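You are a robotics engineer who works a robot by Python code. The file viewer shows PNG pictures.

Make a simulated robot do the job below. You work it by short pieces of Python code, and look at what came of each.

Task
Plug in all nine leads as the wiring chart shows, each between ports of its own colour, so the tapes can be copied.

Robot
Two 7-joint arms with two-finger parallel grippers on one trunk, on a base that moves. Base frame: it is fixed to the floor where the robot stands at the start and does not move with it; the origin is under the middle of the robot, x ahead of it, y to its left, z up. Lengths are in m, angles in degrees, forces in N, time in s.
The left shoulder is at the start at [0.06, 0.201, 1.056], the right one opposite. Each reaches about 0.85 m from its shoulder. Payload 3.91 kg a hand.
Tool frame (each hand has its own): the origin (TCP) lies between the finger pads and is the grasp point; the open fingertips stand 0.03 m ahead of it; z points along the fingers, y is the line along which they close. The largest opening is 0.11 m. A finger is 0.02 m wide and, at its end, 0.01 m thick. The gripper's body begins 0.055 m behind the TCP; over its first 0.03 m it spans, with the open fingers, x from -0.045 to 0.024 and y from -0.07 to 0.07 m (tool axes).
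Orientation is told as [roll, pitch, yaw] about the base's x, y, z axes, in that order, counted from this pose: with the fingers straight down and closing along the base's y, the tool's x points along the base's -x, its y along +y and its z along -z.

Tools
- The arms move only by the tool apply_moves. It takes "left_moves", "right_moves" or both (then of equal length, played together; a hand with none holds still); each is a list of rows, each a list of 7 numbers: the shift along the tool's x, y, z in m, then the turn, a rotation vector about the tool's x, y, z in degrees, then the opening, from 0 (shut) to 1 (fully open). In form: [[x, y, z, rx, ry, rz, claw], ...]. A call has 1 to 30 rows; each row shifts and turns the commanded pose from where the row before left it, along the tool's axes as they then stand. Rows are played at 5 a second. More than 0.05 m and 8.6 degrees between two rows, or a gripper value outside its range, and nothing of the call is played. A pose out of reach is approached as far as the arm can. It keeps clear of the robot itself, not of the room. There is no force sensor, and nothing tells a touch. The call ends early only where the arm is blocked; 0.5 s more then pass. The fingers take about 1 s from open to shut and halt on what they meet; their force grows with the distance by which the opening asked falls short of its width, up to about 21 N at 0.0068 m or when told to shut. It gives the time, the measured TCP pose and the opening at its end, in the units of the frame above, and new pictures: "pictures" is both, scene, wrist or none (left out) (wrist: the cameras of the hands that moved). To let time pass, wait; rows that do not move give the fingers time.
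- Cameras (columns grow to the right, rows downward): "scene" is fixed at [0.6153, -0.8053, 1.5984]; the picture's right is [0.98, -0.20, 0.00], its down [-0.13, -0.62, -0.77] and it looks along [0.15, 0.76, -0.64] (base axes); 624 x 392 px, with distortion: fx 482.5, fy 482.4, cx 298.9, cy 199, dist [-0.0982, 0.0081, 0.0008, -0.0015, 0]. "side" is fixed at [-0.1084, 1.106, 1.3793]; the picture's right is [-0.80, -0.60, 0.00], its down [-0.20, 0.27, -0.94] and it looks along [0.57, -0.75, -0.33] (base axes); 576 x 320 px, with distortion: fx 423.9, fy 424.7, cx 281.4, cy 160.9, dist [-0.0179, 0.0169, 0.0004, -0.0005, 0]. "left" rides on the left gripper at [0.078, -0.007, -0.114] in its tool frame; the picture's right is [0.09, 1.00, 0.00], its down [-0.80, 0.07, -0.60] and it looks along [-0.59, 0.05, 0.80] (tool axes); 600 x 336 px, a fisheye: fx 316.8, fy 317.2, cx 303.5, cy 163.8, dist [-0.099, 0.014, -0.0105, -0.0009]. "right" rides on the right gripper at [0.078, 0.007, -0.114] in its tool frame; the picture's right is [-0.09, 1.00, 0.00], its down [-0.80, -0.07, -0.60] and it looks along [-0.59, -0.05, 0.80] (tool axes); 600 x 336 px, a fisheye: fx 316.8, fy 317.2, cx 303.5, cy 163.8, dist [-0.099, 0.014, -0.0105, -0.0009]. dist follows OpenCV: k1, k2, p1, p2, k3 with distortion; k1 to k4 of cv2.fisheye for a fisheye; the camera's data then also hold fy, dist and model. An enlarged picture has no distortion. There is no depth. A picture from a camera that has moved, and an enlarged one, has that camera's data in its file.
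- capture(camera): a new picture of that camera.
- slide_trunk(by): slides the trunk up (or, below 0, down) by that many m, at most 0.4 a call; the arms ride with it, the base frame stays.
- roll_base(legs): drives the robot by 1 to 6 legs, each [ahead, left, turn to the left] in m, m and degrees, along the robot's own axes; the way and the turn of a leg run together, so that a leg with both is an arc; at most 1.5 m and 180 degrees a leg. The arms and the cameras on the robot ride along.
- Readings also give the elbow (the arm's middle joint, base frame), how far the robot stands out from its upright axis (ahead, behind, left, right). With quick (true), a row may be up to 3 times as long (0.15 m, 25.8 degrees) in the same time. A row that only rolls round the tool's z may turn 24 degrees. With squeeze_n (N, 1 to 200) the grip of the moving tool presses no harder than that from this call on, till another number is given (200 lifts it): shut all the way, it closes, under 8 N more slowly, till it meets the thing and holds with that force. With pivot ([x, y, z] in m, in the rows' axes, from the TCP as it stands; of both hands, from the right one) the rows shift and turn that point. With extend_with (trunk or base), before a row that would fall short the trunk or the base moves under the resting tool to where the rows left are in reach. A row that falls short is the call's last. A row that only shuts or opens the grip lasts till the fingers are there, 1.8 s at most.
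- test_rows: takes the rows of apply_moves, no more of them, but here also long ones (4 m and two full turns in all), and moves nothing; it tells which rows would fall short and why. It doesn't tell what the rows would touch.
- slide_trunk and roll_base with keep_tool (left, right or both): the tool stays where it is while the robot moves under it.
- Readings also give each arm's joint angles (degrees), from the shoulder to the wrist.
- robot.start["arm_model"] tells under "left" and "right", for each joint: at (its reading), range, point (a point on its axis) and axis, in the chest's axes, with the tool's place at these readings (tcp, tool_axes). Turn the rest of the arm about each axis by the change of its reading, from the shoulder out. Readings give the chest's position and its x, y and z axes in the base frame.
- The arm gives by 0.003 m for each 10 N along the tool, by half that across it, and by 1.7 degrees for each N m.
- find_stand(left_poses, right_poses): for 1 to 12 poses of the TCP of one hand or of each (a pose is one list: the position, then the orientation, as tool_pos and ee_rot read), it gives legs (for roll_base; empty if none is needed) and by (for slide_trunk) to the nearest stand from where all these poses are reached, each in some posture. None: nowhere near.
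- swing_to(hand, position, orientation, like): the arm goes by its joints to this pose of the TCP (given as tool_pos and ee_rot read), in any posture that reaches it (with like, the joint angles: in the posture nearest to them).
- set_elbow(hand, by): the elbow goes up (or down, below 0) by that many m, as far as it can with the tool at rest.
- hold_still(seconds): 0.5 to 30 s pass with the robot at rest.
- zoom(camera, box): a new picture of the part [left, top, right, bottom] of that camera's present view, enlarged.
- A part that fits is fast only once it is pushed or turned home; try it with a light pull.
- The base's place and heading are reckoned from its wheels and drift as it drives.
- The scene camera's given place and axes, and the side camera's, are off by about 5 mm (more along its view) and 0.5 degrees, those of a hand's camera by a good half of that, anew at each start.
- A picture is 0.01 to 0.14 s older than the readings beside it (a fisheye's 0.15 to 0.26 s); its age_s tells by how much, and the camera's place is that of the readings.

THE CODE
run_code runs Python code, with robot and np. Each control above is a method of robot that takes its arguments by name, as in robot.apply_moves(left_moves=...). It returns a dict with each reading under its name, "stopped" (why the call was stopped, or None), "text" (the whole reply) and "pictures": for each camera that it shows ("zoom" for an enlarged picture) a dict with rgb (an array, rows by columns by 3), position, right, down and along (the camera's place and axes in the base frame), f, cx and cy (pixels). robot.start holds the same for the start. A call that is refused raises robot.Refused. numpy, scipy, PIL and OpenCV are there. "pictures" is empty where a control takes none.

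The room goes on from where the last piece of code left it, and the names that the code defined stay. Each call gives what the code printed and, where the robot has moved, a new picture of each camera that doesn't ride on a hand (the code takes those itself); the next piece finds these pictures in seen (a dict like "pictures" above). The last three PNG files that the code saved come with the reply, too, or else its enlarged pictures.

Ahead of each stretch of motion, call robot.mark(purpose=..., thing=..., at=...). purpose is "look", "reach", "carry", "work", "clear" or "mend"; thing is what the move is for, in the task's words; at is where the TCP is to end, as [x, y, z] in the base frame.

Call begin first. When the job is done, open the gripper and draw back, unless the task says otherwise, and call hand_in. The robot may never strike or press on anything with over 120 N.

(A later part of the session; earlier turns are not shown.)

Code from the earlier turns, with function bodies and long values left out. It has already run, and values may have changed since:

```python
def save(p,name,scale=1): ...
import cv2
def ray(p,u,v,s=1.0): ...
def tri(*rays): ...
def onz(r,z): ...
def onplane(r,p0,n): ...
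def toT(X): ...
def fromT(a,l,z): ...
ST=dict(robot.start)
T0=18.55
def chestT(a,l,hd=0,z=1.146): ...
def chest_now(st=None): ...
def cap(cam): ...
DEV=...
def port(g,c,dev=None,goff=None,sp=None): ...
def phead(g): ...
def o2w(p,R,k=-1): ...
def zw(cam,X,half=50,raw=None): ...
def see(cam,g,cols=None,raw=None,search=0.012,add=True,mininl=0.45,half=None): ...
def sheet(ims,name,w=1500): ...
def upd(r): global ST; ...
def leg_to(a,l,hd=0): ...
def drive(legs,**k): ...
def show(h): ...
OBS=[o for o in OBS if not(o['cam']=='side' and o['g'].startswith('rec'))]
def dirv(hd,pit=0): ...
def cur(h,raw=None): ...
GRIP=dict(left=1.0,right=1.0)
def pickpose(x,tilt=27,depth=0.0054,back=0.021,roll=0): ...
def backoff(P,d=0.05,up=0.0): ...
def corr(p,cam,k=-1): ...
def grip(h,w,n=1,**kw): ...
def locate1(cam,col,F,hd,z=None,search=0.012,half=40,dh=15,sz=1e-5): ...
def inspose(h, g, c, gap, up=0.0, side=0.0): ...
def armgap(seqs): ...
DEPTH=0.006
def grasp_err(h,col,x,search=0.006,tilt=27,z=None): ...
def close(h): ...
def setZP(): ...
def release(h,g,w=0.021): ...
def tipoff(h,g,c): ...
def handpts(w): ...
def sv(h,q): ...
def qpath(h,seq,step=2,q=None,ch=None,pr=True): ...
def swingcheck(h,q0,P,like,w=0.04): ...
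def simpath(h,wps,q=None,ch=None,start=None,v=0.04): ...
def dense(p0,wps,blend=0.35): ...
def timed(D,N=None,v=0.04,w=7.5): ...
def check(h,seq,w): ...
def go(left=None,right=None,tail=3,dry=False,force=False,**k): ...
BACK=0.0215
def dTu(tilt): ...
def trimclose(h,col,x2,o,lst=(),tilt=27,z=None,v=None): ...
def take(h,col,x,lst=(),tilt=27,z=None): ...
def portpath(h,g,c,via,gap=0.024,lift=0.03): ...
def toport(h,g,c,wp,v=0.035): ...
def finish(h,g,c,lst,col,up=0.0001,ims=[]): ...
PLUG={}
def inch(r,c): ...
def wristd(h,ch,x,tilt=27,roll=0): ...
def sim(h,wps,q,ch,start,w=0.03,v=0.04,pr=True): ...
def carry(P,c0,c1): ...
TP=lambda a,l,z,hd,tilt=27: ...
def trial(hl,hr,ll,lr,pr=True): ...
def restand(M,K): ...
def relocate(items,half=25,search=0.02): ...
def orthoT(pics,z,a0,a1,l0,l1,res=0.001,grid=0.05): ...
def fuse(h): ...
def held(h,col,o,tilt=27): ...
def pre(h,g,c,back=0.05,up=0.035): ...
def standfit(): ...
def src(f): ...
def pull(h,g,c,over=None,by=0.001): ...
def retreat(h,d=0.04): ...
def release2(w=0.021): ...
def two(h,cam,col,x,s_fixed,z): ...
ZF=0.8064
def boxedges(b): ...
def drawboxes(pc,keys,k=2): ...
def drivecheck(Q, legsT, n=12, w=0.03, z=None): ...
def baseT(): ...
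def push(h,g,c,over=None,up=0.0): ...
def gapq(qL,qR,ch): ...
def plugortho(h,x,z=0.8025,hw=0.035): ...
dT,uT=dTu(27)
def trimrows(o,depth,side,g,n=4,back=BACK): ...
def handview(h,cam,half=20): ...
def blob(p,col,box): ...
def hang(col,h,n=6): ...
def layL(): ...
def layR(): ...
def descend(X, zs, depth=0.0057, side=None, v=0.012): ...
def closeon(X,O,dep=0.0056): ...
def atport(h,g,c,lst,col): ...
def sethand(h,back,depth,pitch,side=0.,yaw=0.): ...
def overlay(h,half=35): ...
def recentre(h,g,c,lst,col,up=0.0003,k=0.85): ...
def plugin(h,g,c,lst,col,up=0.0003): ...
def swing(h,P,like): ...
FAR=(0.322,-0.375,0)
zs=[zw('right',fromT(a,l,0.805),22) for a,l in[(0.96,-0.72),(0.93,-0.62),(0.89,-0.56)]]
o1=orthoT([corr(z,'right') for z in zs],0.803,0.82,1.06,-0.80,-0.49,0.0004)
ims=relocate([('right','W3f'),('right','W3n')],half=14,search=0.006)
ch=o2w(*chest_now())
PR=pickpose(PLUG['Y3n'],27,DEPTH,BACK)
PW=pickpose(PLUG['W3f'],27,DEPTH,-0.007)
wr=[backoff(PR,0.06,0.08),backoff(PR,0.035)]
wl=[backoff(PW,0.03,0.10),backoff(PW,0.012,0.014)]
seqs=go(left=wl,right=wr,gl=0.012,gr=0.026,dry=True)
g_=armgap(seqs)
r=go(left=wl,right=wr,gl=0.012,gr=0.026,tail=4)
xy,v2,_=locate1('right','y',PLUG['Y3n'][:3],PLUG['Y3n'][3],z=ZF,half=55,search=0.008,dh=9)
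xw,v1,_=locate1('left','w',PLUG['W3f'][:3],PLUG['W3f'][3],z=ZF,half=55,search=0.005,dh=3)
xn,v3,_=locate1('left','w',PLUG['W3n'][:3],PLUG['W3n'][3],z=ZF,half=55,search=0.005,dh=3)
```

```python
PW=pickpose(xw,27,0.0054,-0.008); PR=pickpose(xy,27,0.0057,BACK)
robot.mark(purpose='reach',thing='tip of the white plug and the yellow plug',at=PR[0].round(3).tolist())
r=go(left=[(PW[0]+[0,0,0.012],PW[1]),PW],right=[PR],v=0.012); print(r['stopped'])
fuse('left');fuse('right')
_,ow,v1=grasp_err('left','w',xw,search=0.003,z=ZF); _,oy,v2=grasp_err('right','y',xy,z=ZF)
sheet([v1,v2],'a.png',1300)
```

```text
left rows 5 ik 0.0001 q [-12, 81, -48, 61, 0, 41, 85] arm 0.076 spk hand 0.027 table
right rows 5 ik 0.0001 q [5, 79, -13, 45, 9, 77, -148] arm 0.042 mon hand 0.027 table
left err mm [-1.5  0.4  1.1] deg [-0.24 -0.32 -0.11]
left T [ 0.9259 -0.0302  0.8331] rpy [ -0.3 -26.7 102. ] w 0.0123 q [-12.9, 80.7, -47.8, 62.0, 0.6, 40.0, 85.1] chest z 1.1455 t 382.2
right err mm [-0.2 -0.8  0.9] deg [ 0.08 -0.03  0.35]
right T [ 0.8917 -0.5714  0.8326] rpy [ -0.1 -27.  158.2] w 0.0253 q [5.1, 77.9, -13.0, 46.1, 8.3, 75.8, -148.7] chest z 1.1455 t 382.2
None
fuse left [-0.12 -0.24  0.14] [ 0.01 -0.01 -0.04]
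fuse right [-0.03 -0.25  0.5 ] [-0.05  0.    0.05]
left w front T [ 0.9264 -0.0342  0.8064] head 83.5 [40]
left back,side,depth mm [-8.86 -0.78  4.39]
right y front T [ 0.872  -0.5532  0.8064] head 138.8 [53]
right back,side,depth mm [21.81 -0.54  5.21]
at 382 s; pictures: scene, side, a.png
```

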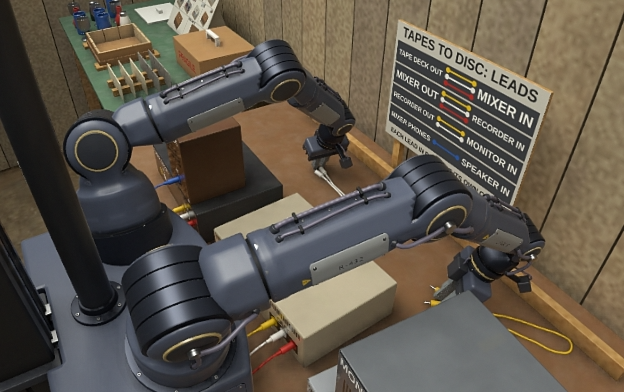

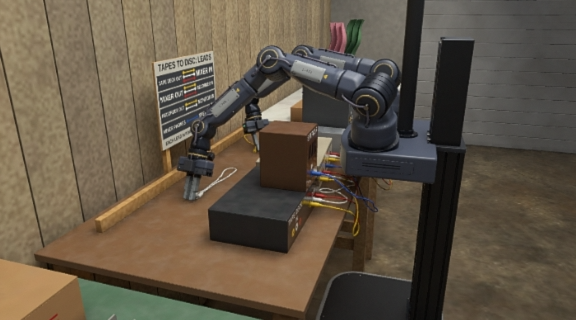

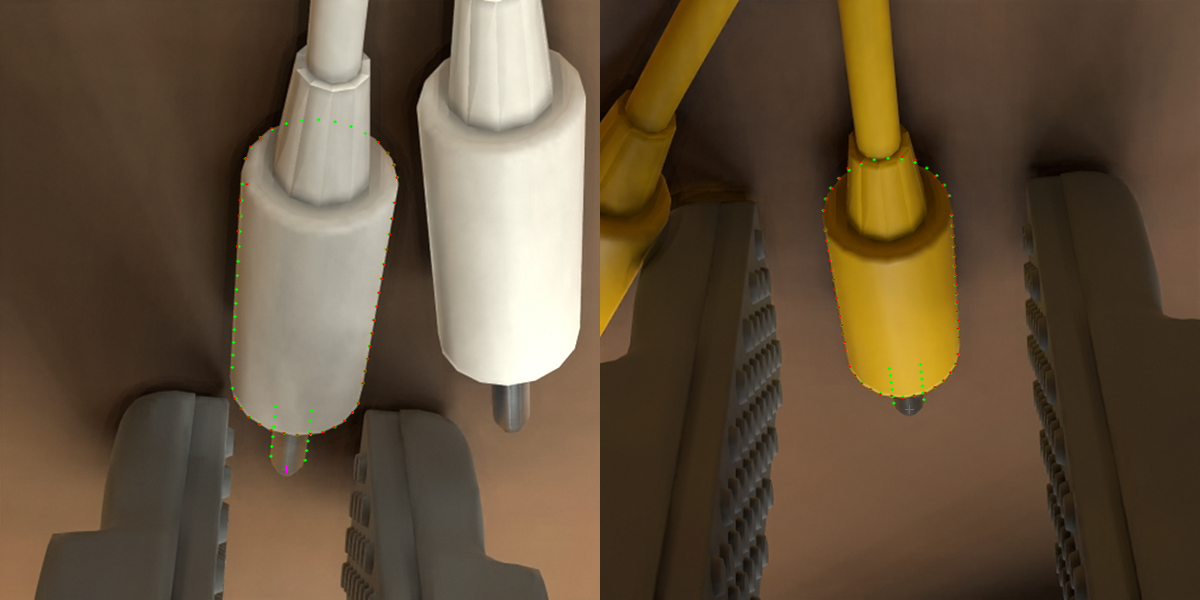

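```python
b=-0.0012*dT-0.0006*uT
r=upd(robot.apply_moves(left_moves=[[*map(float,b),0,0,0,0.]]+[[0.]*7]*3,right_moves=[[0.]*7]*4)); GRIP['left']=GRIP['right']=0.; print(r['stopped'],ST['left_grip_width'],ST['right_grip_width'])
v2=held('right','y',oy)
p,R=cur('left'); side=-dirv(xw[3]+90)
robot.mark(purpose='work',thing='white plug apart from its twin',at=(p+0.02*side).round(3).tolist())
d1=R.T@(0.006*side+[0,0,0.0008]); d2=R.T@(0.009*side); d3=R.T@(0.005*side-[0,0,0.0008])
r=upd(robot.apply_moves(left_moves=[[*map(float,d),0,0,0,0.] for d in(d1,d2,d3)]+[[0.]*7]*3)); print(r['stopped'])
fuse('left'); xw2,ow,v1=grasp_err('left','w',np.r_[xw[:3]+0.02*side,xw[3:]],search=0.005,z=ZF)
sheet([v1,v2,cap('left')['rgb']],'a.png',1300)
```

```text
None 0.0023 0.011
right in hand: dF(along,side,up) mm [ 0.1   0.03 -0.1 ] dyaw -0.27 dpitch -0.02 [35]
held back,depth 21.9 5.1
None
fuse left [ 1.14  0.18 -0.22] [ 0.03 -0.08  0.03]
left w front T [ 0.9447 -0.0368  0.8064] head 83.1 [33]
left back,side,depth mm [-8.82 -0.22  5.64]
at 384 s; pictures: scene, side, a.png
```

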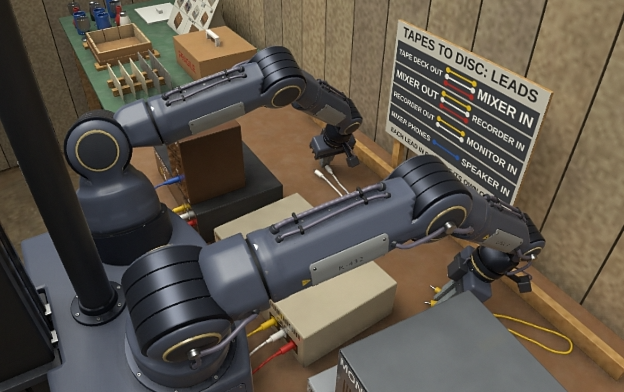

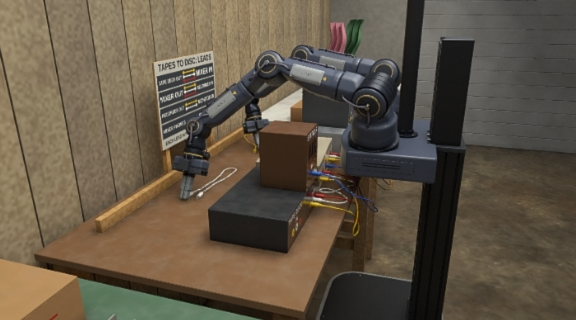

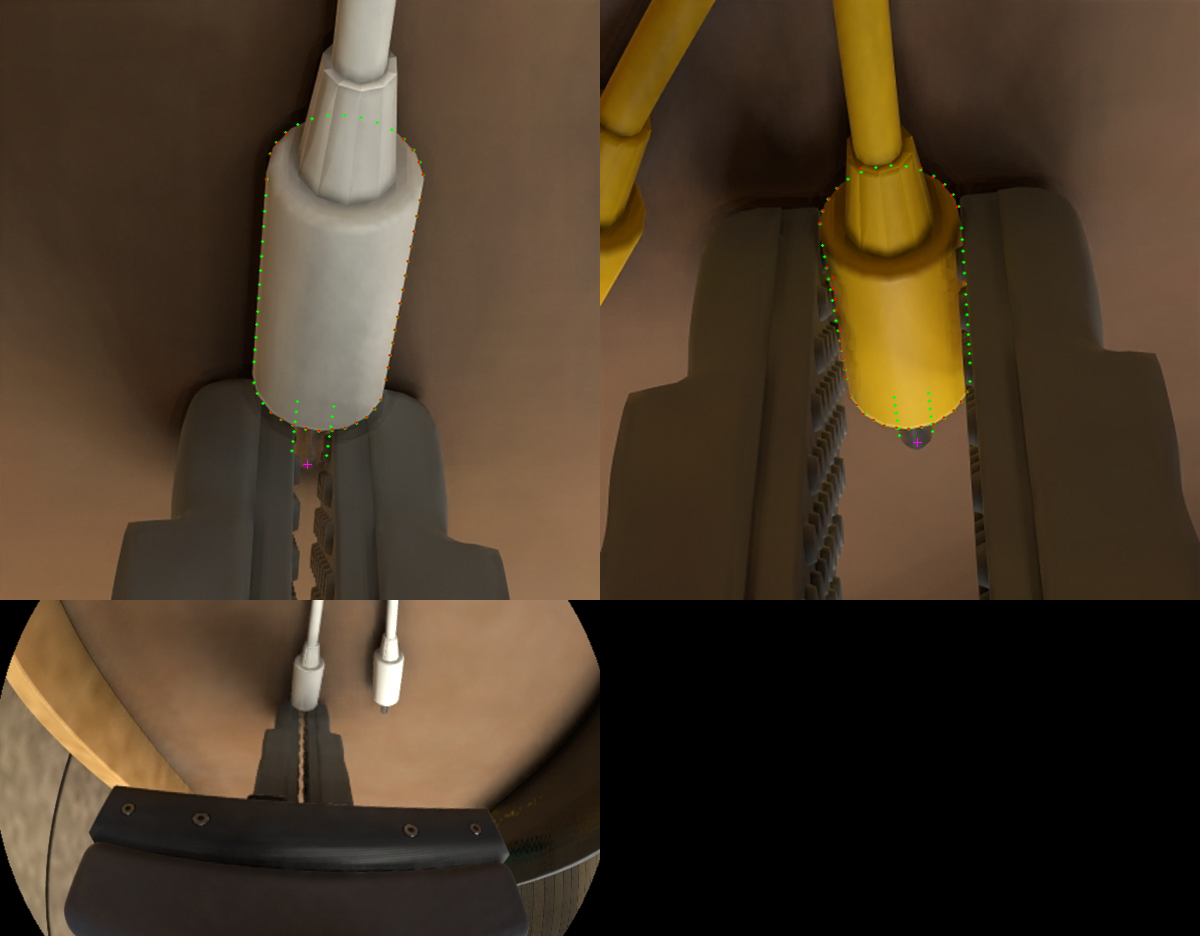

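```python
robot.mark(purpose='reach',thing='white plug',at=pickpose(xw2,27,DEPTH,BACK)[0].round(3).tolist())
grip('left',0.023,n=2); fuse('left')
xw2,ow,v0=grasp_err('left','w',xw2,search=0.005,z=ZF)
assert abs(ow[1])<0.004
p,R=cur('left'); PW=pickpose(xw2,27,0.0055,BACK)
r=go(left=[(0.5*(p+PW[0])+[0,0,0.0015],PW[1]),PW],v=0.012); fuse('left')
xw2,ow,v1=grasp_err('left','w',xw2,z=ZF); ims=[v0,v1]
if not r['stopped'] and abs(ow[1])<0.004: ims+=closeon(dict(left=('w',xw2)),dict(left=ow))
sheet(ims+[overlay('left')],'a.png',1300)
```

```text
left width 0.0226
fuse left [ 0.24 -0.37 -0.17] [-0.03 -0.08 -0.04]
left w front T [ 0.945  -0.0376  0.8064] head 83.1 [37]
left back,side,depth mm [-9.61  0.82  6.48]
left rows 5 ik 0.0001 q [-14, 84, -48, 56, 1, 45, 88] arm 0.072 spk hand 0.026 table
left err mm [-0.2 -1.5 -0.3] deg [-0.18 -0.13  0.13]
left T [ 0.9412 -0.0652  0.8316] rpy [ -0.1 -26.8 101.9] w 0.0231 q [-15.0, 83.2, -47.8, 57.6, 0.9, 44.5, 88.0] chest z 1.1455 t 387.3
fuse left [ 0.58 -0.43 -0.83] [ 0.02 -0.04 -0.09]
left w front T [ 0.9446 -0.0381  0.8064] head 83.3 [32]
left back,side,depth mm [21.99 -0.93  5.05]
left width 0.0111 trim [0. 0. 0.]
left in hand: dF(along,side,up) mm [-0.17 -0.27 -0.05] dyaw 0.38 dpitch -0.16 [25]
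held back,depth 21.8 5.0
at 389 s; pictures: scene, side, a.png
```

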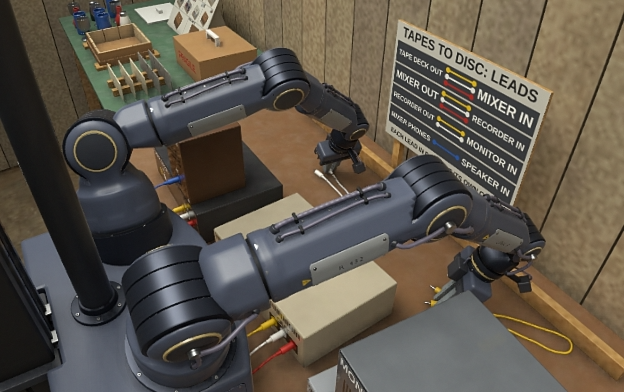

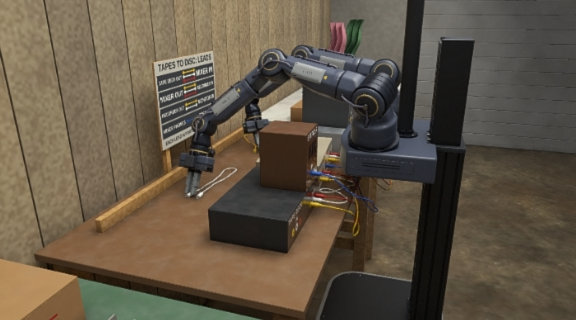

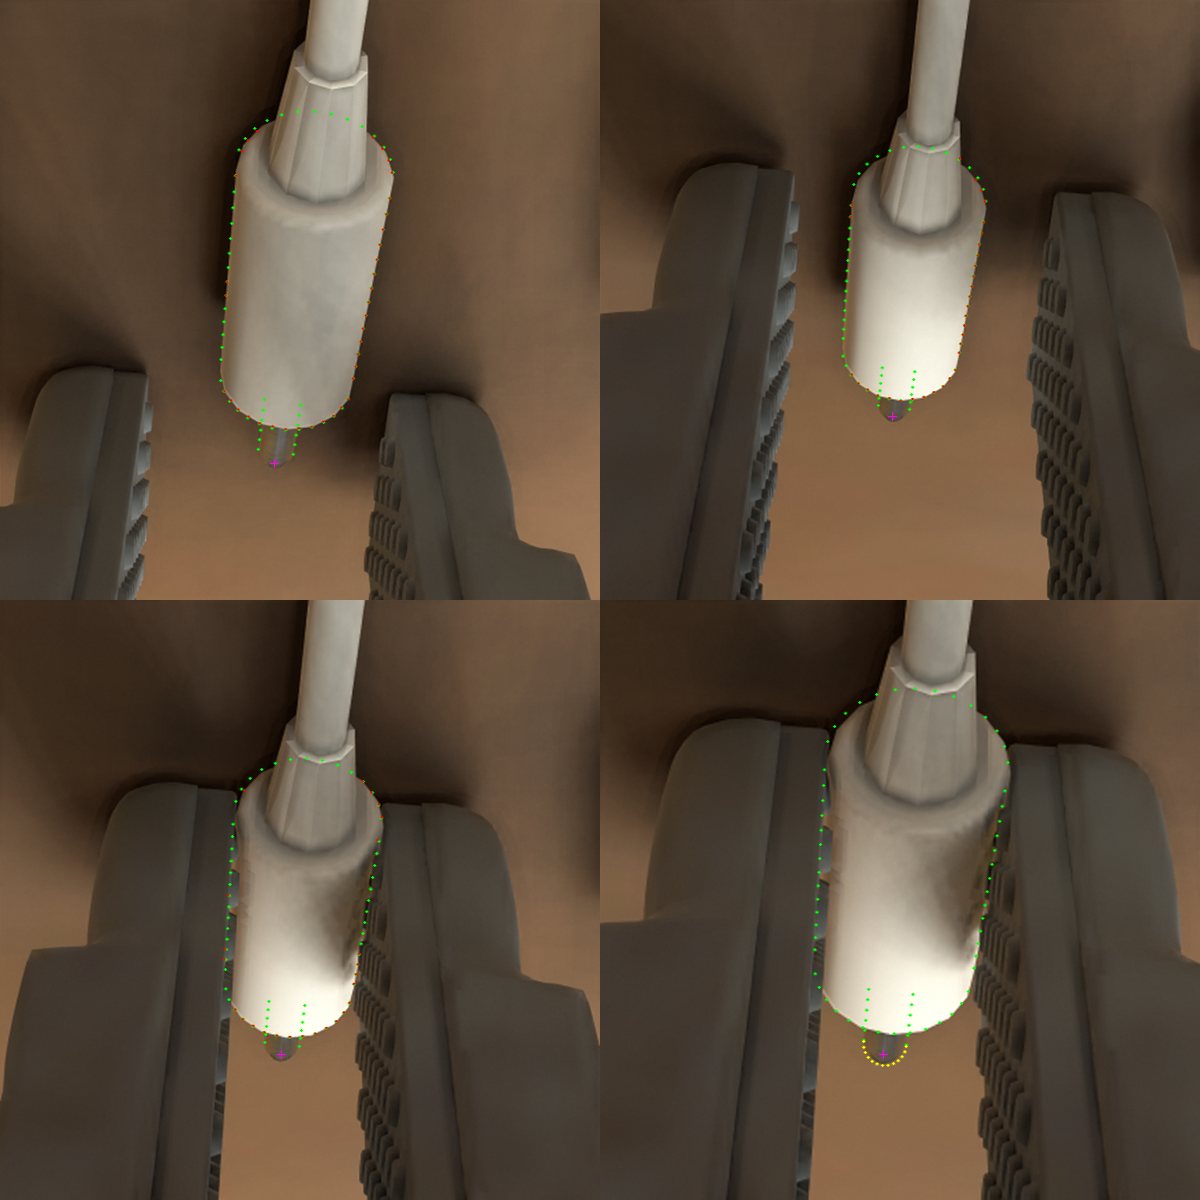

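```python
b0=baseT(); NEAR=(0.015,-0.42,0); c0=chestT(*b0,1.1455); c1=chestT(*NEAR,1.1455)
HLn=TP(0.71,-0.24,1.55,0,90); HRn=TP(0.715,-0.445,1.54,22,88)
HL=carry(HLn,c1,c0); HR=carry(HRn,c1,c0); print(toT(HL[0]),toT(HR[0]))
PL_=cur('left'); PR=cur('right')
liftL=[(PL_[0]+[0,0,0.04],PL_[1]),TP(0.955,-0.14,1.04,60,32),TP(0.97,-0.19,1.28,25,52),HL]
liftR=[(PR[0]+[0,0,0.04],PR[1]),TP(0.93,-0.62,1.05,100,32),TP(0.96,-0.60,1.29,55,54),HR]
seqs=go(left=liftL,right=liftR,dry=True); armgap(seqs); qL=qpath('left',seqs['left'],4); qR=qpath('right',seqs['right'],4)
drivecheck(dict(left=qL,right=qR),[b0,NEAR])
lay=[TP(0.713,-0.446,1.46,22,78),TP(0.62,-0.51,1.31,18,50),TP(0.49,-0.60,1.13,5,30),TP(0.43,-0.72,0.99,-3,27),pre('right','rec_out','y'),inspose('right','rec_out','y',0.01)]
q2,E=sim('right',lay,qR,c1,HRn)
Pk=TP(0.685,-0.47,0.927,35,27); q3,E=sim('right',[backoff(E,0.05),TP(0.46,-0.70,1.0,5,27),TP(0.56,-0.55,1.02,25,27),Pk],q2,c1,E)
q4,E=sim('right',[(Pk[0]+[0,0,0.04],Pk[1]),TP(0.53,-0.56,1.03,15,27),TP(0.43,-0.67,1.02,0,27),pre('right','mon_in','y'),inspose('right','mon_in','y',0.01)],q3,c1,Pk); print(gapq(qL,q3,c1))
```

```text
[ 1.0116 -0.1899  1.55  ] [ 1.0188 -0.3949  1.54  ]
left rows 24 ik 0.0001 q [-36, 30, -32, 48, -23, 19, 17] arm 0.08 spk hand 0.04 table
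right rows 24 ik 0.0001 q [-40, 40, -35, 39, 27, 25, -24] arm 0.048 mon hand 0.04 table
every row is in reach
arm gap 0.112
0 [-15, 82, -48, 58, 1, 45, 87] 0.0 sv 0.075
4 [-27, 70, -49, 67, -4, 46, 79] 0.0 sv 0.082
8 [-38, 58, -51, 72, -12, 46, 68] 0.0 sv 0.083
12 [-48, 46, -53, 74, -21, 41, 55] 0.0 sv 0.077
16 [-52, 36, -53, 70, -28, 34, 43] 0.0 sv 0.066
20 [-46, 31, -45, 59, -28, 22, 31] 0.0 sv 0.05
23 [-36, 30, -32, 48, -23, 19, 17] 0.0 sv 0.044
0 [5, 77, -13, 46, 8, 77, -148] 0.0001 sv 0.064
4 [5, 64, -13, 49, 15, 83, -134] 0.0 sv 0.069
8 [6, 51, -14, 49, 26, 85, -110] 0.0 sv 0.07
12 [3, 37, -14, 54, 37, 77, -88] 0.0 sv 0.073
16 [-10, 28, -15, 58, 41, 55, -67] 0.0 sv 0.073
20 [-29, 31, -22, 52, 34, 31, -45] 0.0001 sv 0.057
23 [-40, 40, -35, 39, 27, 25, -24] 0.0 sv 0.053
{'leftarm': (0.121, 'spk'), 'lefthand': (0.148, 'wall'), 'rightarm': (0.13, 'mon'), 'righthand': (0.129, 'wall')}
right q [23, 45, -7, 111, 1, -9, -30] err 0.0 minsv 0.036 endsv 0.059 dq 9.5 N 24 arm 0.046 mon hand 0.024 mon
right q [-14, 66, -11, 66, 6, 28, -32] err 0.0 minsv 0.04 endsv 0.083 dq 5.7 N 15 arm 0.046 mon hand 0.012 mon
right q [-2, 33, -23, 117, 2, 0, -18] err 0.0 minsv 0.037 endsv 0.05 dq 7.5 N 15 arm 0.045 mon hand 0.022 mon
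0.274
at 389 s; pictures: scene, side
```

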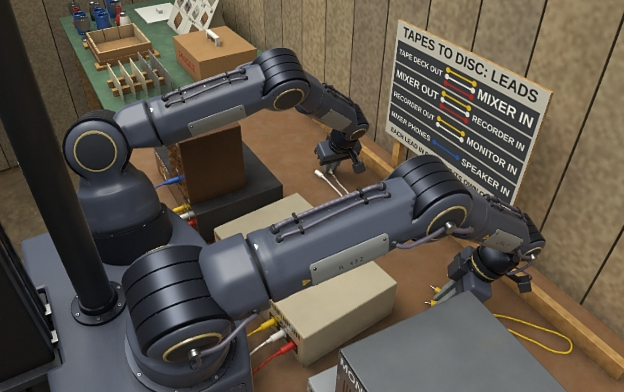

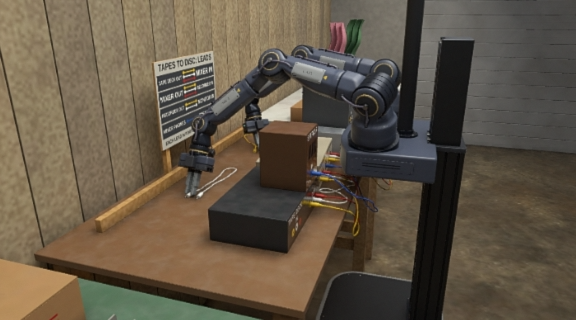

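```python
liftR=[(PR[0]+[0,0,0.04],PR[1]),TP(0.93,-0.62,1.05,100,32),TP(0.96,-0.60,1.29,55,54),TP(0.985,-0.54,1.48,30,78),HR]
robot.mark(purpose='carry',thing='yellow lead and white lead over the mixer',at=HRn[0].round(3).tolist())
r=go(left=liftL,right=liftR,tail=0); print(r['stopped'])
upd(robot.hold_still(seconds=8))
z2=robot.zoom(camera='side',box=[150,20,330,200])['pictures']['zoom']; save(z2['rgb'],'a.png')
```

```text
left rows 25 ik 0.0001 q [-36, 30, -32, 48, -23, 19, 17] arm 0.08 spk hand 0.039 table
right rows 25 ik 0.0001 q [-39, 40, -34, 39, 26, 25, -23] arm 0.048 mon hand 0.04 table
left err mm [ 3.  -1.4 -2.9] deg [ 0.19 -0.05  0.2 ]
left T [ 1.014  -0.1922  1.5471] rpy [ 123.6  -89.8 -104.2] w 0.0111 q [-36.5, 30.4, -32.5, 48.7, -24.4, 18.3, 19.0] chest z 1.1451 t 394.7
right err mm [-0.7  0.   0.6] deg [-0.24 -0.1  -0.1 ]
right T [ 1.0181 -0.3947  1.5406] rpy [ -6.7 -87.9  47.8] w 0.011 q [-39.4, 39.4, -33.8, 38.8, 25.4, 25.0, -22.9] chest z 1.1451 t 394.7
None
at 403 s; pictures: scene, side, a.png
```

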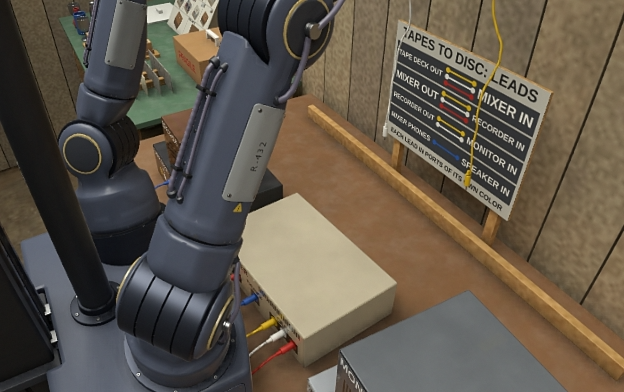

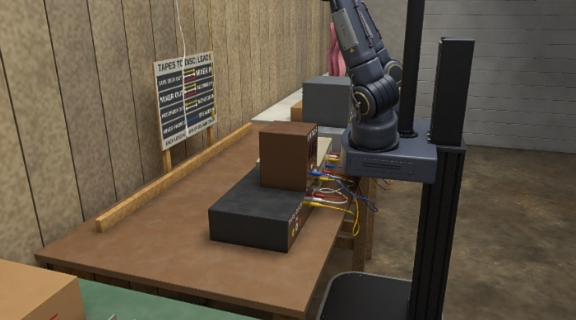

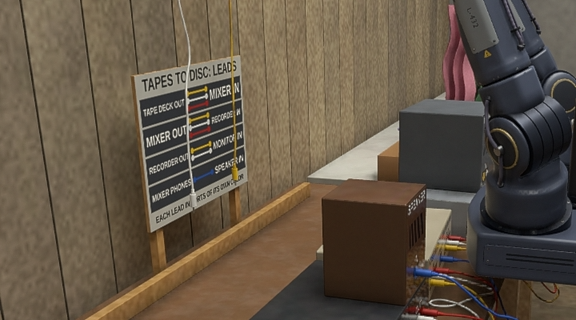

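```python
r=drive([leg_to(*NEAR)]); print(r['stopped']); upd(robot.hold_still(seconds=14)); show('left');show('right')
z=robot.zoom(camera='scene',box=[220,150,420,300])['pictures']['zoom']; save(z['rgb'],'a.png')
```

```text
base [ 0.0201 -0.4193  0.    ] 0.41 t 408.2
None
left T [ 0.7188 -0.2372  1.5464] rpy [ 129.4  -89.8 -110.3] w 0.0111 q [-36.7, 30.4, -32.6, 48.8, -24.5, 18.3, 19.1] chest z 1.1458 t 422.5
right T [ 0.7255 -0.439   1.5402] rpy [  3.5 -88.1  37.5] w 0.0109 q [-39.3, 39.3, -33.6, 38.9, 25.6, 24.8, -22.9] chest z 1.1458 t 422.5
at 422 s; pictures: scene, side, a.png
```

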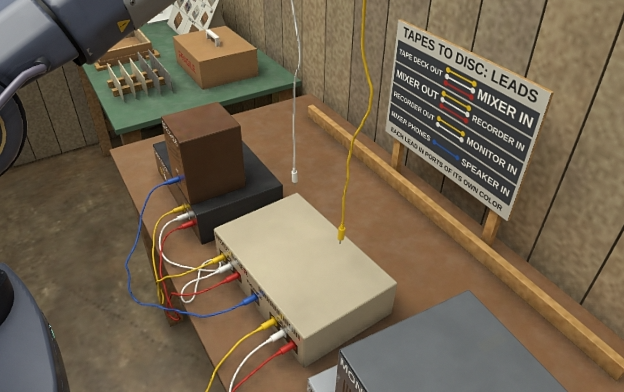

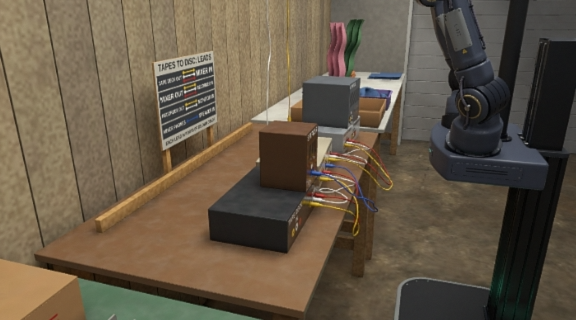

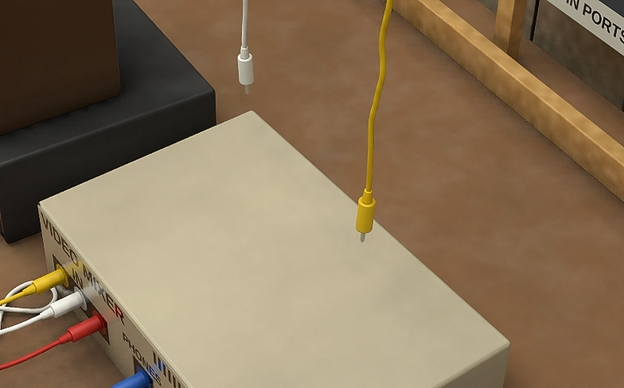

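```python
cs=corr(cap('scene'),'scene'); p=cur('right')[0]; X,e=tri(ray(cs,340,244.5),(p,np.array([0,0,1.]))); print(toT(X),e)
zt=p[2]-(X[2]-0.896); print('touch at',zt)
lay=[TP(0.722,-0.442,zt-0.01,22,78)+(0.7,),TP(0.635,-0.50,zt-0.165,20,50),TP(0.505,-0.59,1.12,8,30),TP(0.435,-0.68,1.01,-2,27)]
seqs=go(right=lay,dry=True); g_=armgap(seqs); qpath('right',seqs['right'],3); assert g_>0.05 and 1.42<zt<1.54
robot.mark(purpose='carry',thing='yellow lead to the recorder OUT',at=pre('right','rec_out','y')[0].round(3).tolist())
r=go(right=lay,v=0.04,tail=4); print(r['stopped'])
raw=cap('right'); ims=[see('right',g,c,raw=raw,search=0.014) for g,c in[('rec_out',None),('mix_out','r'),('mix_out','y'),('mix_ph','b')]]; standfit()
ims.append(see('right','mon_in',raw=raw,search=0.012,add=False))
sheet([cv2.resize(raw['rgb'],None,fx=1.5,fy=1.5)]+ims,'a.png',1800)
```

```text
[ 0.7212 -0.4367  0.9515] [0.006, 0.006]
touch at 1.4856052811602396
right rows 20 ik 0.0001 q [-32, 21, -46, 131, 8, 3, -19] arm 0.103 mon hand 0.057 mon
every row is in reach
arm gap 0.109
0 [-39, 40, -34, 39, 26, 25, -23] 0.0 sv 0.055
3 [-43, 36, -37, 53, 22, 27, -22] 0.0 sv 0.064
6 [-50, 30, -44, 70, 16, 35, -18] 0.0 sv 0.077
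9 [-57, 25, -51, 87, 10, 35, -14] 0.0 sv 0.074
12 [-61, 22, -58, 104, 6, 29, -10] 0.0 sv 0.068
15 [-57, 22, -60, 119, 5, 20, -10] 0.0 sv 0.061
18 [-36, 21, -49, 130, 8, 5, -18] 0.0001 sv 0.043
19 [-32, 21, -46, 131, 8, 3, -19] 0.0 sv 0.041
right rows 20 ik 0.0001 q [-32, 21, -46, 131, 8, 3, -19] arm 0.103 mon hand 0.057 mon
right err mm [-3.7  1.4  0.1] deg [-0.06 -0.12 -0.03]
right T [ 0.4319 -0.6775  1.0101] rpy [ -0.1 -27.1  16.6] w 0.0109 q [-33.3, 20.8, -47.5, 132.3, 5.5, 2.3, -15.8] chest z 1.145 t 427.9
None
right rec_out [('y', 0.49, 1.98, 10.95, 1.0), ('w', -0.0, 2.12, 10.92, 1.0), ('r', -0.51, 2.25, 10.9, 1.0)]
right mix_out [('r', 2.83, 0.34, 10.99, 0.82)]
right mix_out [('y', 2.95, 0.22, 10.98, 0.75)]
right mix_ph [('b', 3.21, -0.15, 11.06, 0.75)]
stand [-0.0035 -0.0023 -0.0091] cost 1.4 n 6 base [ 0.0184 -0.4159  0.    ] 0.23
right mon_in [('y', -0.97, 1.47, 11.1, 0.8), ('w', -0.81, 1.37, 11.15, 1.0)]
at 428 s; pictures: scene, side, a.png
```

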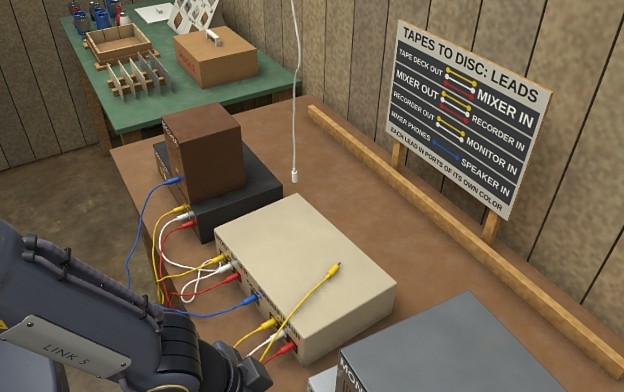

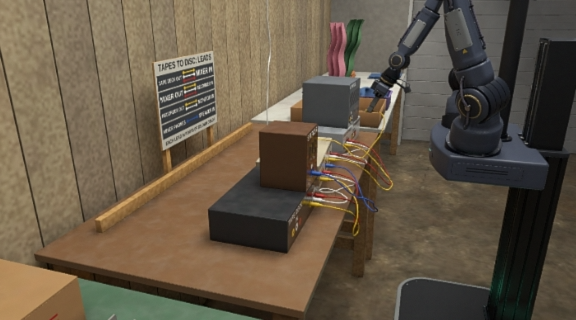

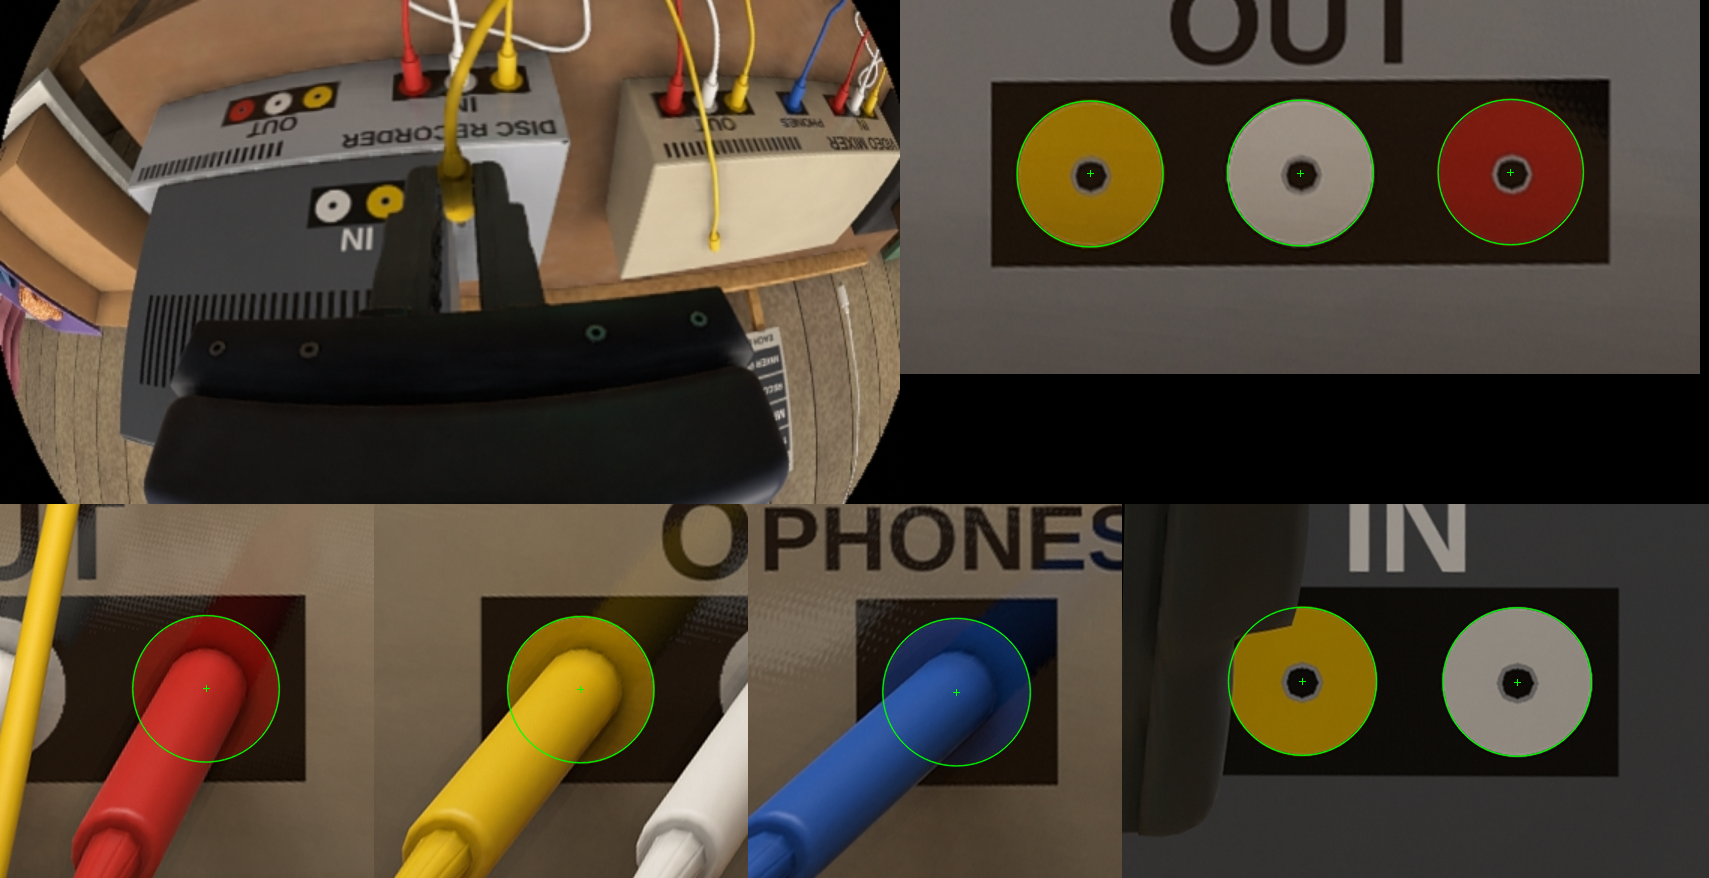

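```python
n=len(OBS); see('right','mon_in',raw=raw,search=0.006); M=OBS[n:]; del OBS[n:]
print({k:(toT(v[:3]).round(4),round(v[3]-T0,2)) for k,v in DEV.items()}); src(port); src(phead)
def rr(o):
    c=corr(o['m'],o['cam']); d=c['along']+o['xy'][0]*c['right']+o['xy'][1]*c['down']; return c['position'],d/np.linalg.norm(d)
nrec=dirv(phead('rec_in')); zS=port('spk_in','b')[2]
for o in M:
    X=onz(rr(o),zS); X2=onplane(rr(o),port('rec_in','w'),nrec); print(o['c'],'at speaker height',toT(X),'off recorder face',round((X-port('rec_in','w'))@nrec*1e3,2),'| in recorder face',toT(X2))
print('speaker off deck face',(port('spk_in','b')-port('deck_out','w'))@dirv(phead('deck_out'))*1e3)
```

```text
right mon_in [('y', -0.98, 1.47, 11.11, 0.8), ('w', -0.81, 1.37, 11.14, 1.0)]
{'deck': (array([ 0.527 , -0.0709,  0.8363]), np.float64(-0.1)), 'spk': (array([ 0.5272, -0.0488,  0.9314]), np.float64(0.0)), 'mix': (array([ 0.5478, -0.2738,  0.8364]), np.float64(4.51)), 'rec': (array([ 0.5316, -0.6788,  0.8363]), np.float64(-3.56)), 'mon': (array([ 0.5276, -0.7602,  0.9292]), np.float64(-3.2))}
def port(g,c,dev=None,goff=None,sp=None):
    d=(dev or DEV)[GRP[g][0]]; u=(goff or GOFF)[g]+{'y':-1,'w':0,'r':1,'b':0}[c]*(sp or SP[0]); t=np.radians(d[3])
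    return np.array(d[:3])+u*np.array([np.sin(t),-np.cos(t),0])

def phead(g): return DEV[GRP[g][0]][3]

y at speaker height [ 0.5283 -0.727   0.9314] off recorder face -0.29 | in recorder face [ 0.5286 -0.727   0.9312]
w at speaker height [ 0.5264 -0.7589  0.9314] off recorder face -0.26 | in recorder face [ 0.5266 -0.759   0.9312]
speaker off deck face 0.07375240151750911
at 428 s; pictures: 2438_zoom.png
```

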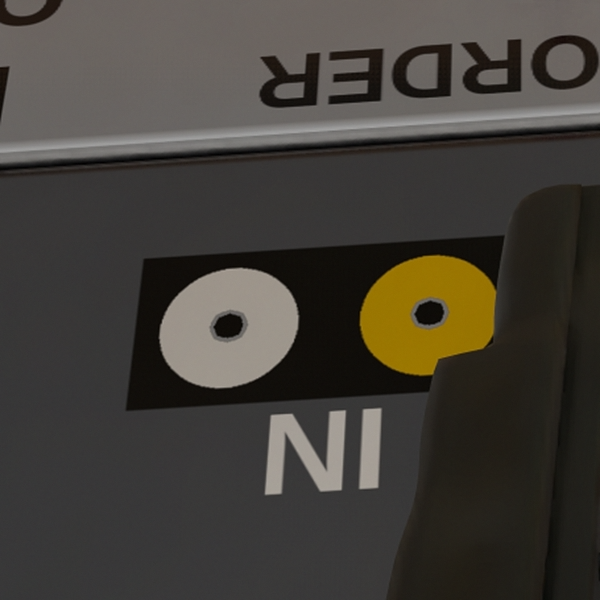

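```python
Xm=onplane(rr(M[1]),port('rec_in','w'),nrec); DEV['mon']=[Xm[0],Xm[1],0.9313,DEV['rec'][3]]
wr=portpath('right','rec_out','y',[TP(0.435,-0.755,0.935,-3.5,27)],lift=0)
seqs=go(right=wr,dry=True,v=0.03); qpath('right',seqs['right'],2)
r=go(right=wr,v=0.03,tail=4); print(r['stopped'])
LQ=[('rec_out','r'),('rec_in','r'),('rec_in','y'),('mix_out','r')]
ims=atport('right','rec_out','y',LQ,'y'); sheet(ims+[overlay('right')],'a.png',1950)
```

```text
right rows 9 ik 0.0 q [24, 43, -9, 114, -9, -12, -20] arm 0.06 mon hand 0.038 mon
every row is in reach
0 [-27, 21, -43, 132, 5, 1, -17] 0.0 sv 0.039
2 [-3, 24, -26, 130, 1, -4, -20] 0.0 sv 0.038
4 [16, 29, -14, 126, -6, -9, -21] 0.0 sv 0.044
6 [25, 39, -9, 120, -10, -13, -21] 0.0 sv 0.053
8 [24, 43, -9, 114, -9, -12, -20] 0.0 sv 0.057
right rows 9 ik 0.0 q [24, 43, -9, 114, -9, -12, -20] arm 0.06 mon hand 0.038 mon
right err mm [-1.1  0.8 -0.6] deg [-0.01  0.74 -0.29]
right T [ 0.4737 -0.7778  0.8615] rpy [  0.2 -26.3  14.9] w 0.0109 q [23.6, 43.0, -9.5, 114.7, -9.5, -11.1, -19.4] chest z 1.145 t 430.6
None
right rec_out y hole off right,up mm -0.57 -1.14 r 2.29 q 1.0
right rec_out [('r', 0.29, -1.06, 11.22, 1.0)]
right rec_in [('r', -1.53, -1.11, 11.21, 0.77)]
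right rec_in [('y', -2.39, -1.12, 11.22, 0.68)]
right mix_out [('r', -2.97, -0.95, 11.17, 0.62)]
refine right [ 2.39 -0.17 -0.24] [ 0.05 -0.03  0.03] res 0.1
right in hand: dF(along,side,up) mm [-0.33  0.03 -0.06] dyaw 0.22 dpitch -0.0 [29]
held back,depth,pitch 21.6 5.1 -0.0
right tip to port: along -10.45 left -0.28 up -0.92 | yaw -0.05 pitch -0.49
at 431 s; pictures: scene, side, a.png
```

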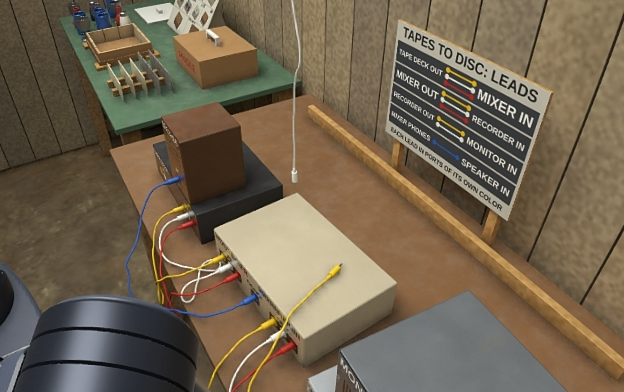

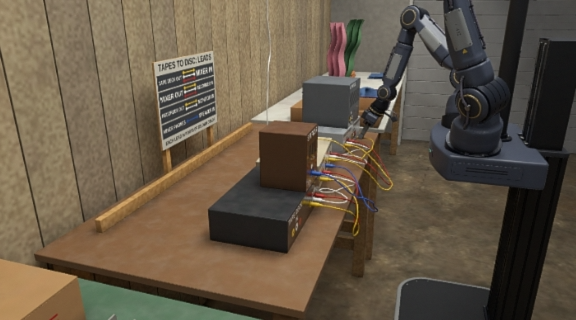

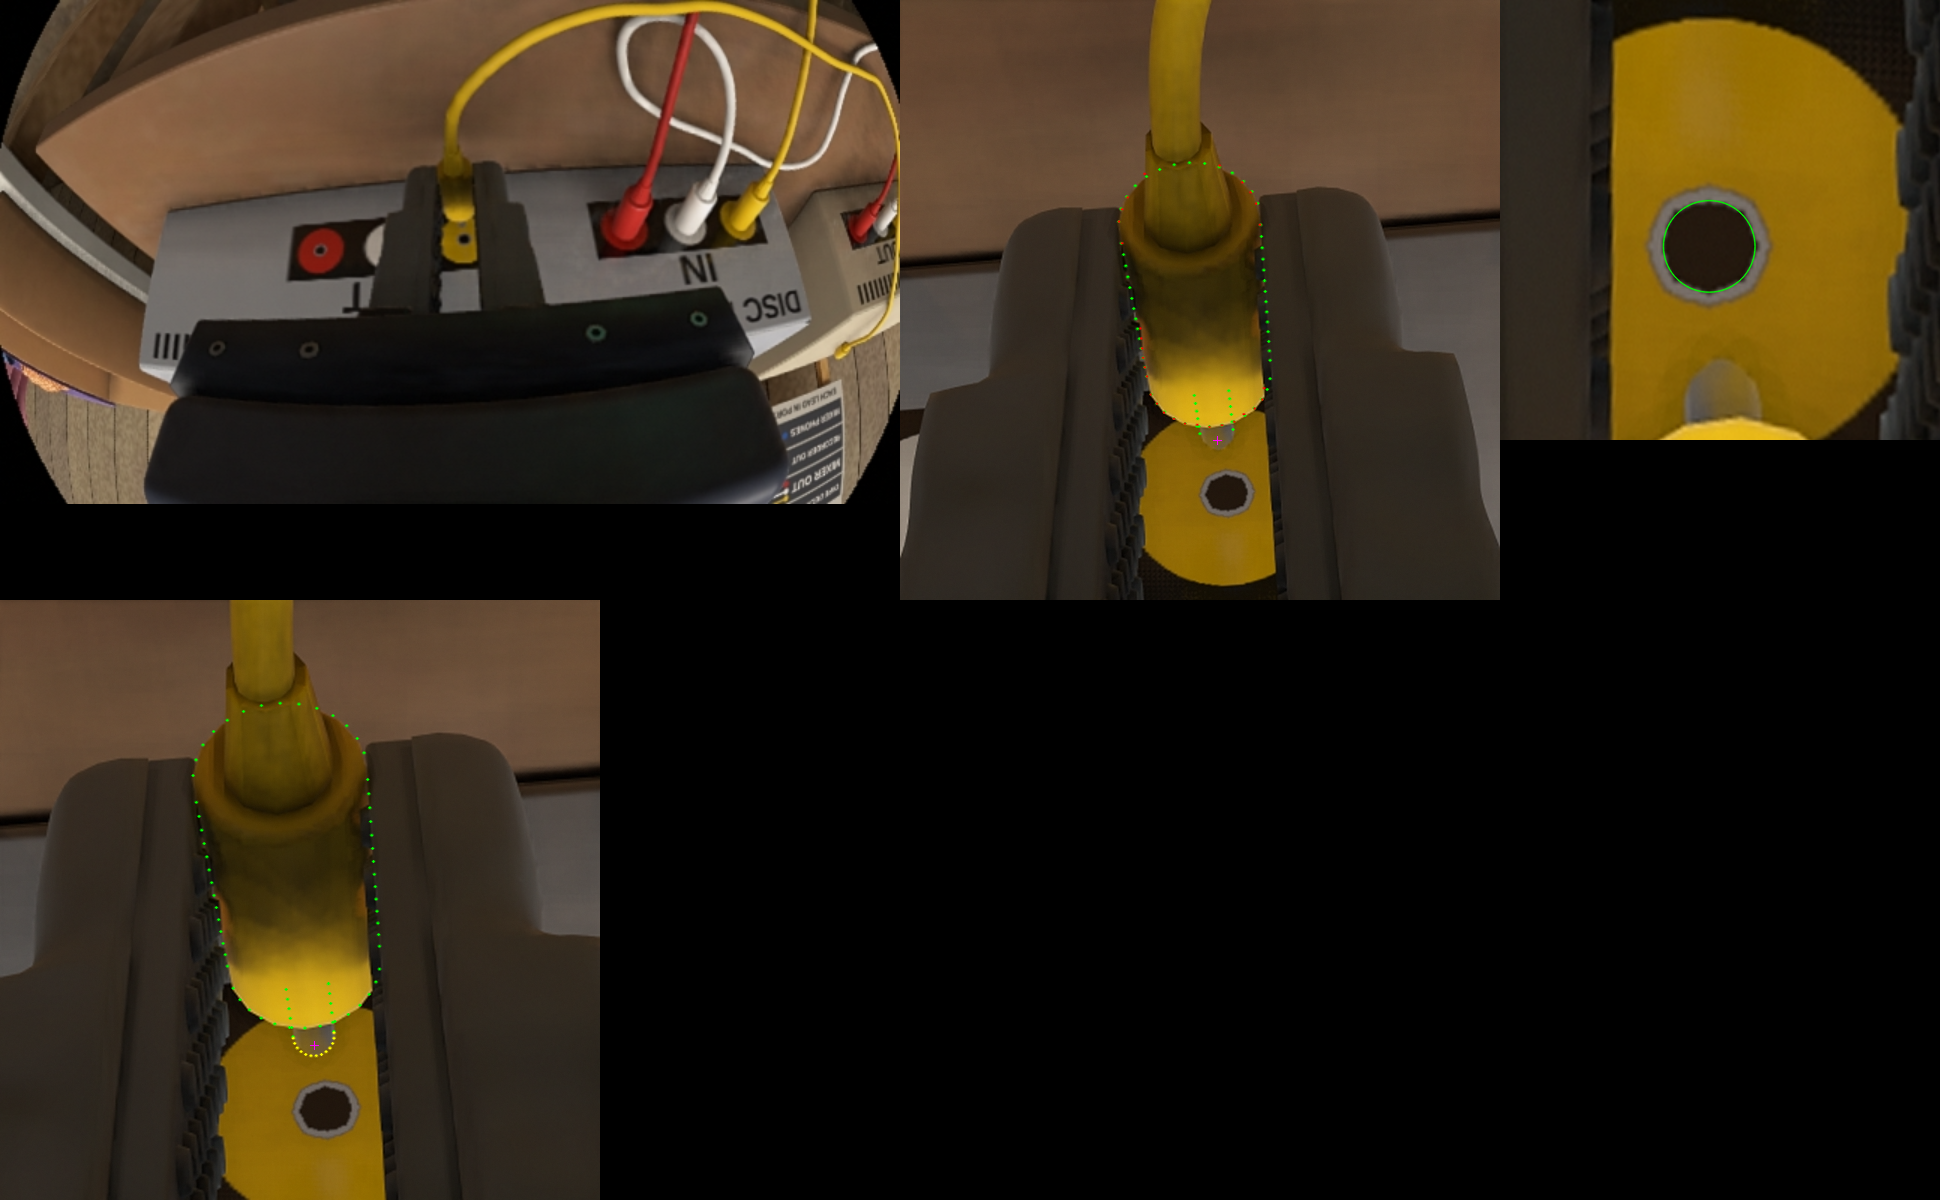

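```python
ok,ims=plugin('right','rec_out','y',LQ,'y',up=0.0002); print(ok)
sheet(ims,'a.png',1700)
```

```text
right rows 2 ik 0.0001 q [23, 43, -9, 113, -9, -10, -19] arm 0.052 mon hand 0.03 mon
right err mm [-2.3  1.2  1. ] deg [-0.04  0.23 -0.02]
right T [ 0.4801 -0.7774  0.8637] rpy [  0.2 -26.3  14.9] w 0.0109 q [22.8, 43.1, -9.6, 113.4, -9.0, -9.8, -19.2] chest z 1.145 t 431.7
right rec_out y hole off right,up mm 0.27 -1.09 r 2.31 q 0.81
right rec_out [('r', 1.01, -1.03, 11.19, 1.0)]
right rec_in [('r', -0.47, -1.15, 11.18, 0.76)]
right rec_in [('y', -1.17, -1.12, 11.19, 0.68)]
right mix_out [('r', -1.79, -1.0, 11.13, 0.63)]
refine right [ 1.68  0.56 -0.07] [ 0.05 -0.03  0.02] res 0.05
right tip to port: along -2.67 left 0.01 up 1.5 | yaw -0.02 pitch -0.58
right rec_out [('r', -0.08, -0.69, 11.11, 1.0)]
right rec_in [('r', -0.61, -0.68, 11.12, 0.75)]
right rec_in [('y', -0.93, -0.76, 11.12, 0.69)]
right mix_out [('r', -1.13, -0.5, 11.11, 0.68)]
refine right [ 0.65 -0.12  0.29] [-0.01 -0.01 -0.02] res 0.06
right in hand: dF(along,side,up) mm [ 0.22 -0.03  0.04] dyaw 0.01 dpitch 0.1 [26]
right SEAT 0.06 (home ~ +0.1, short ~ -2) | along -0.13 left 0.02 up 0.12 pitch -0.88
right rec_out [('r', 0.05, -2.44, 11.12, 1.0)]
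right rec_in [('r', -0.74, -2.45, 11.13, 0.77)]
right rec_in [('y', -1.18, -2.39, 11.14, 0.68)]
right mix_out [('r', -1.48, -2.18, 11.13, 0.68)]
refine right [ 0.89 -0.07  1.73] [-0.   -0.05 -0.01] res 0.03
right in hand: dF(along,side,up) mm [ 0.2  -0.    0.04] dyaw 0.05 dpitch 0.19 [27]
right SEAT -0.05 (home ~ +0.1, short ~ -2) | along -0.1 left 0.06 up 0.03 pitch -0.26
True
at 435 s; pictures: scene, side, a.png
```

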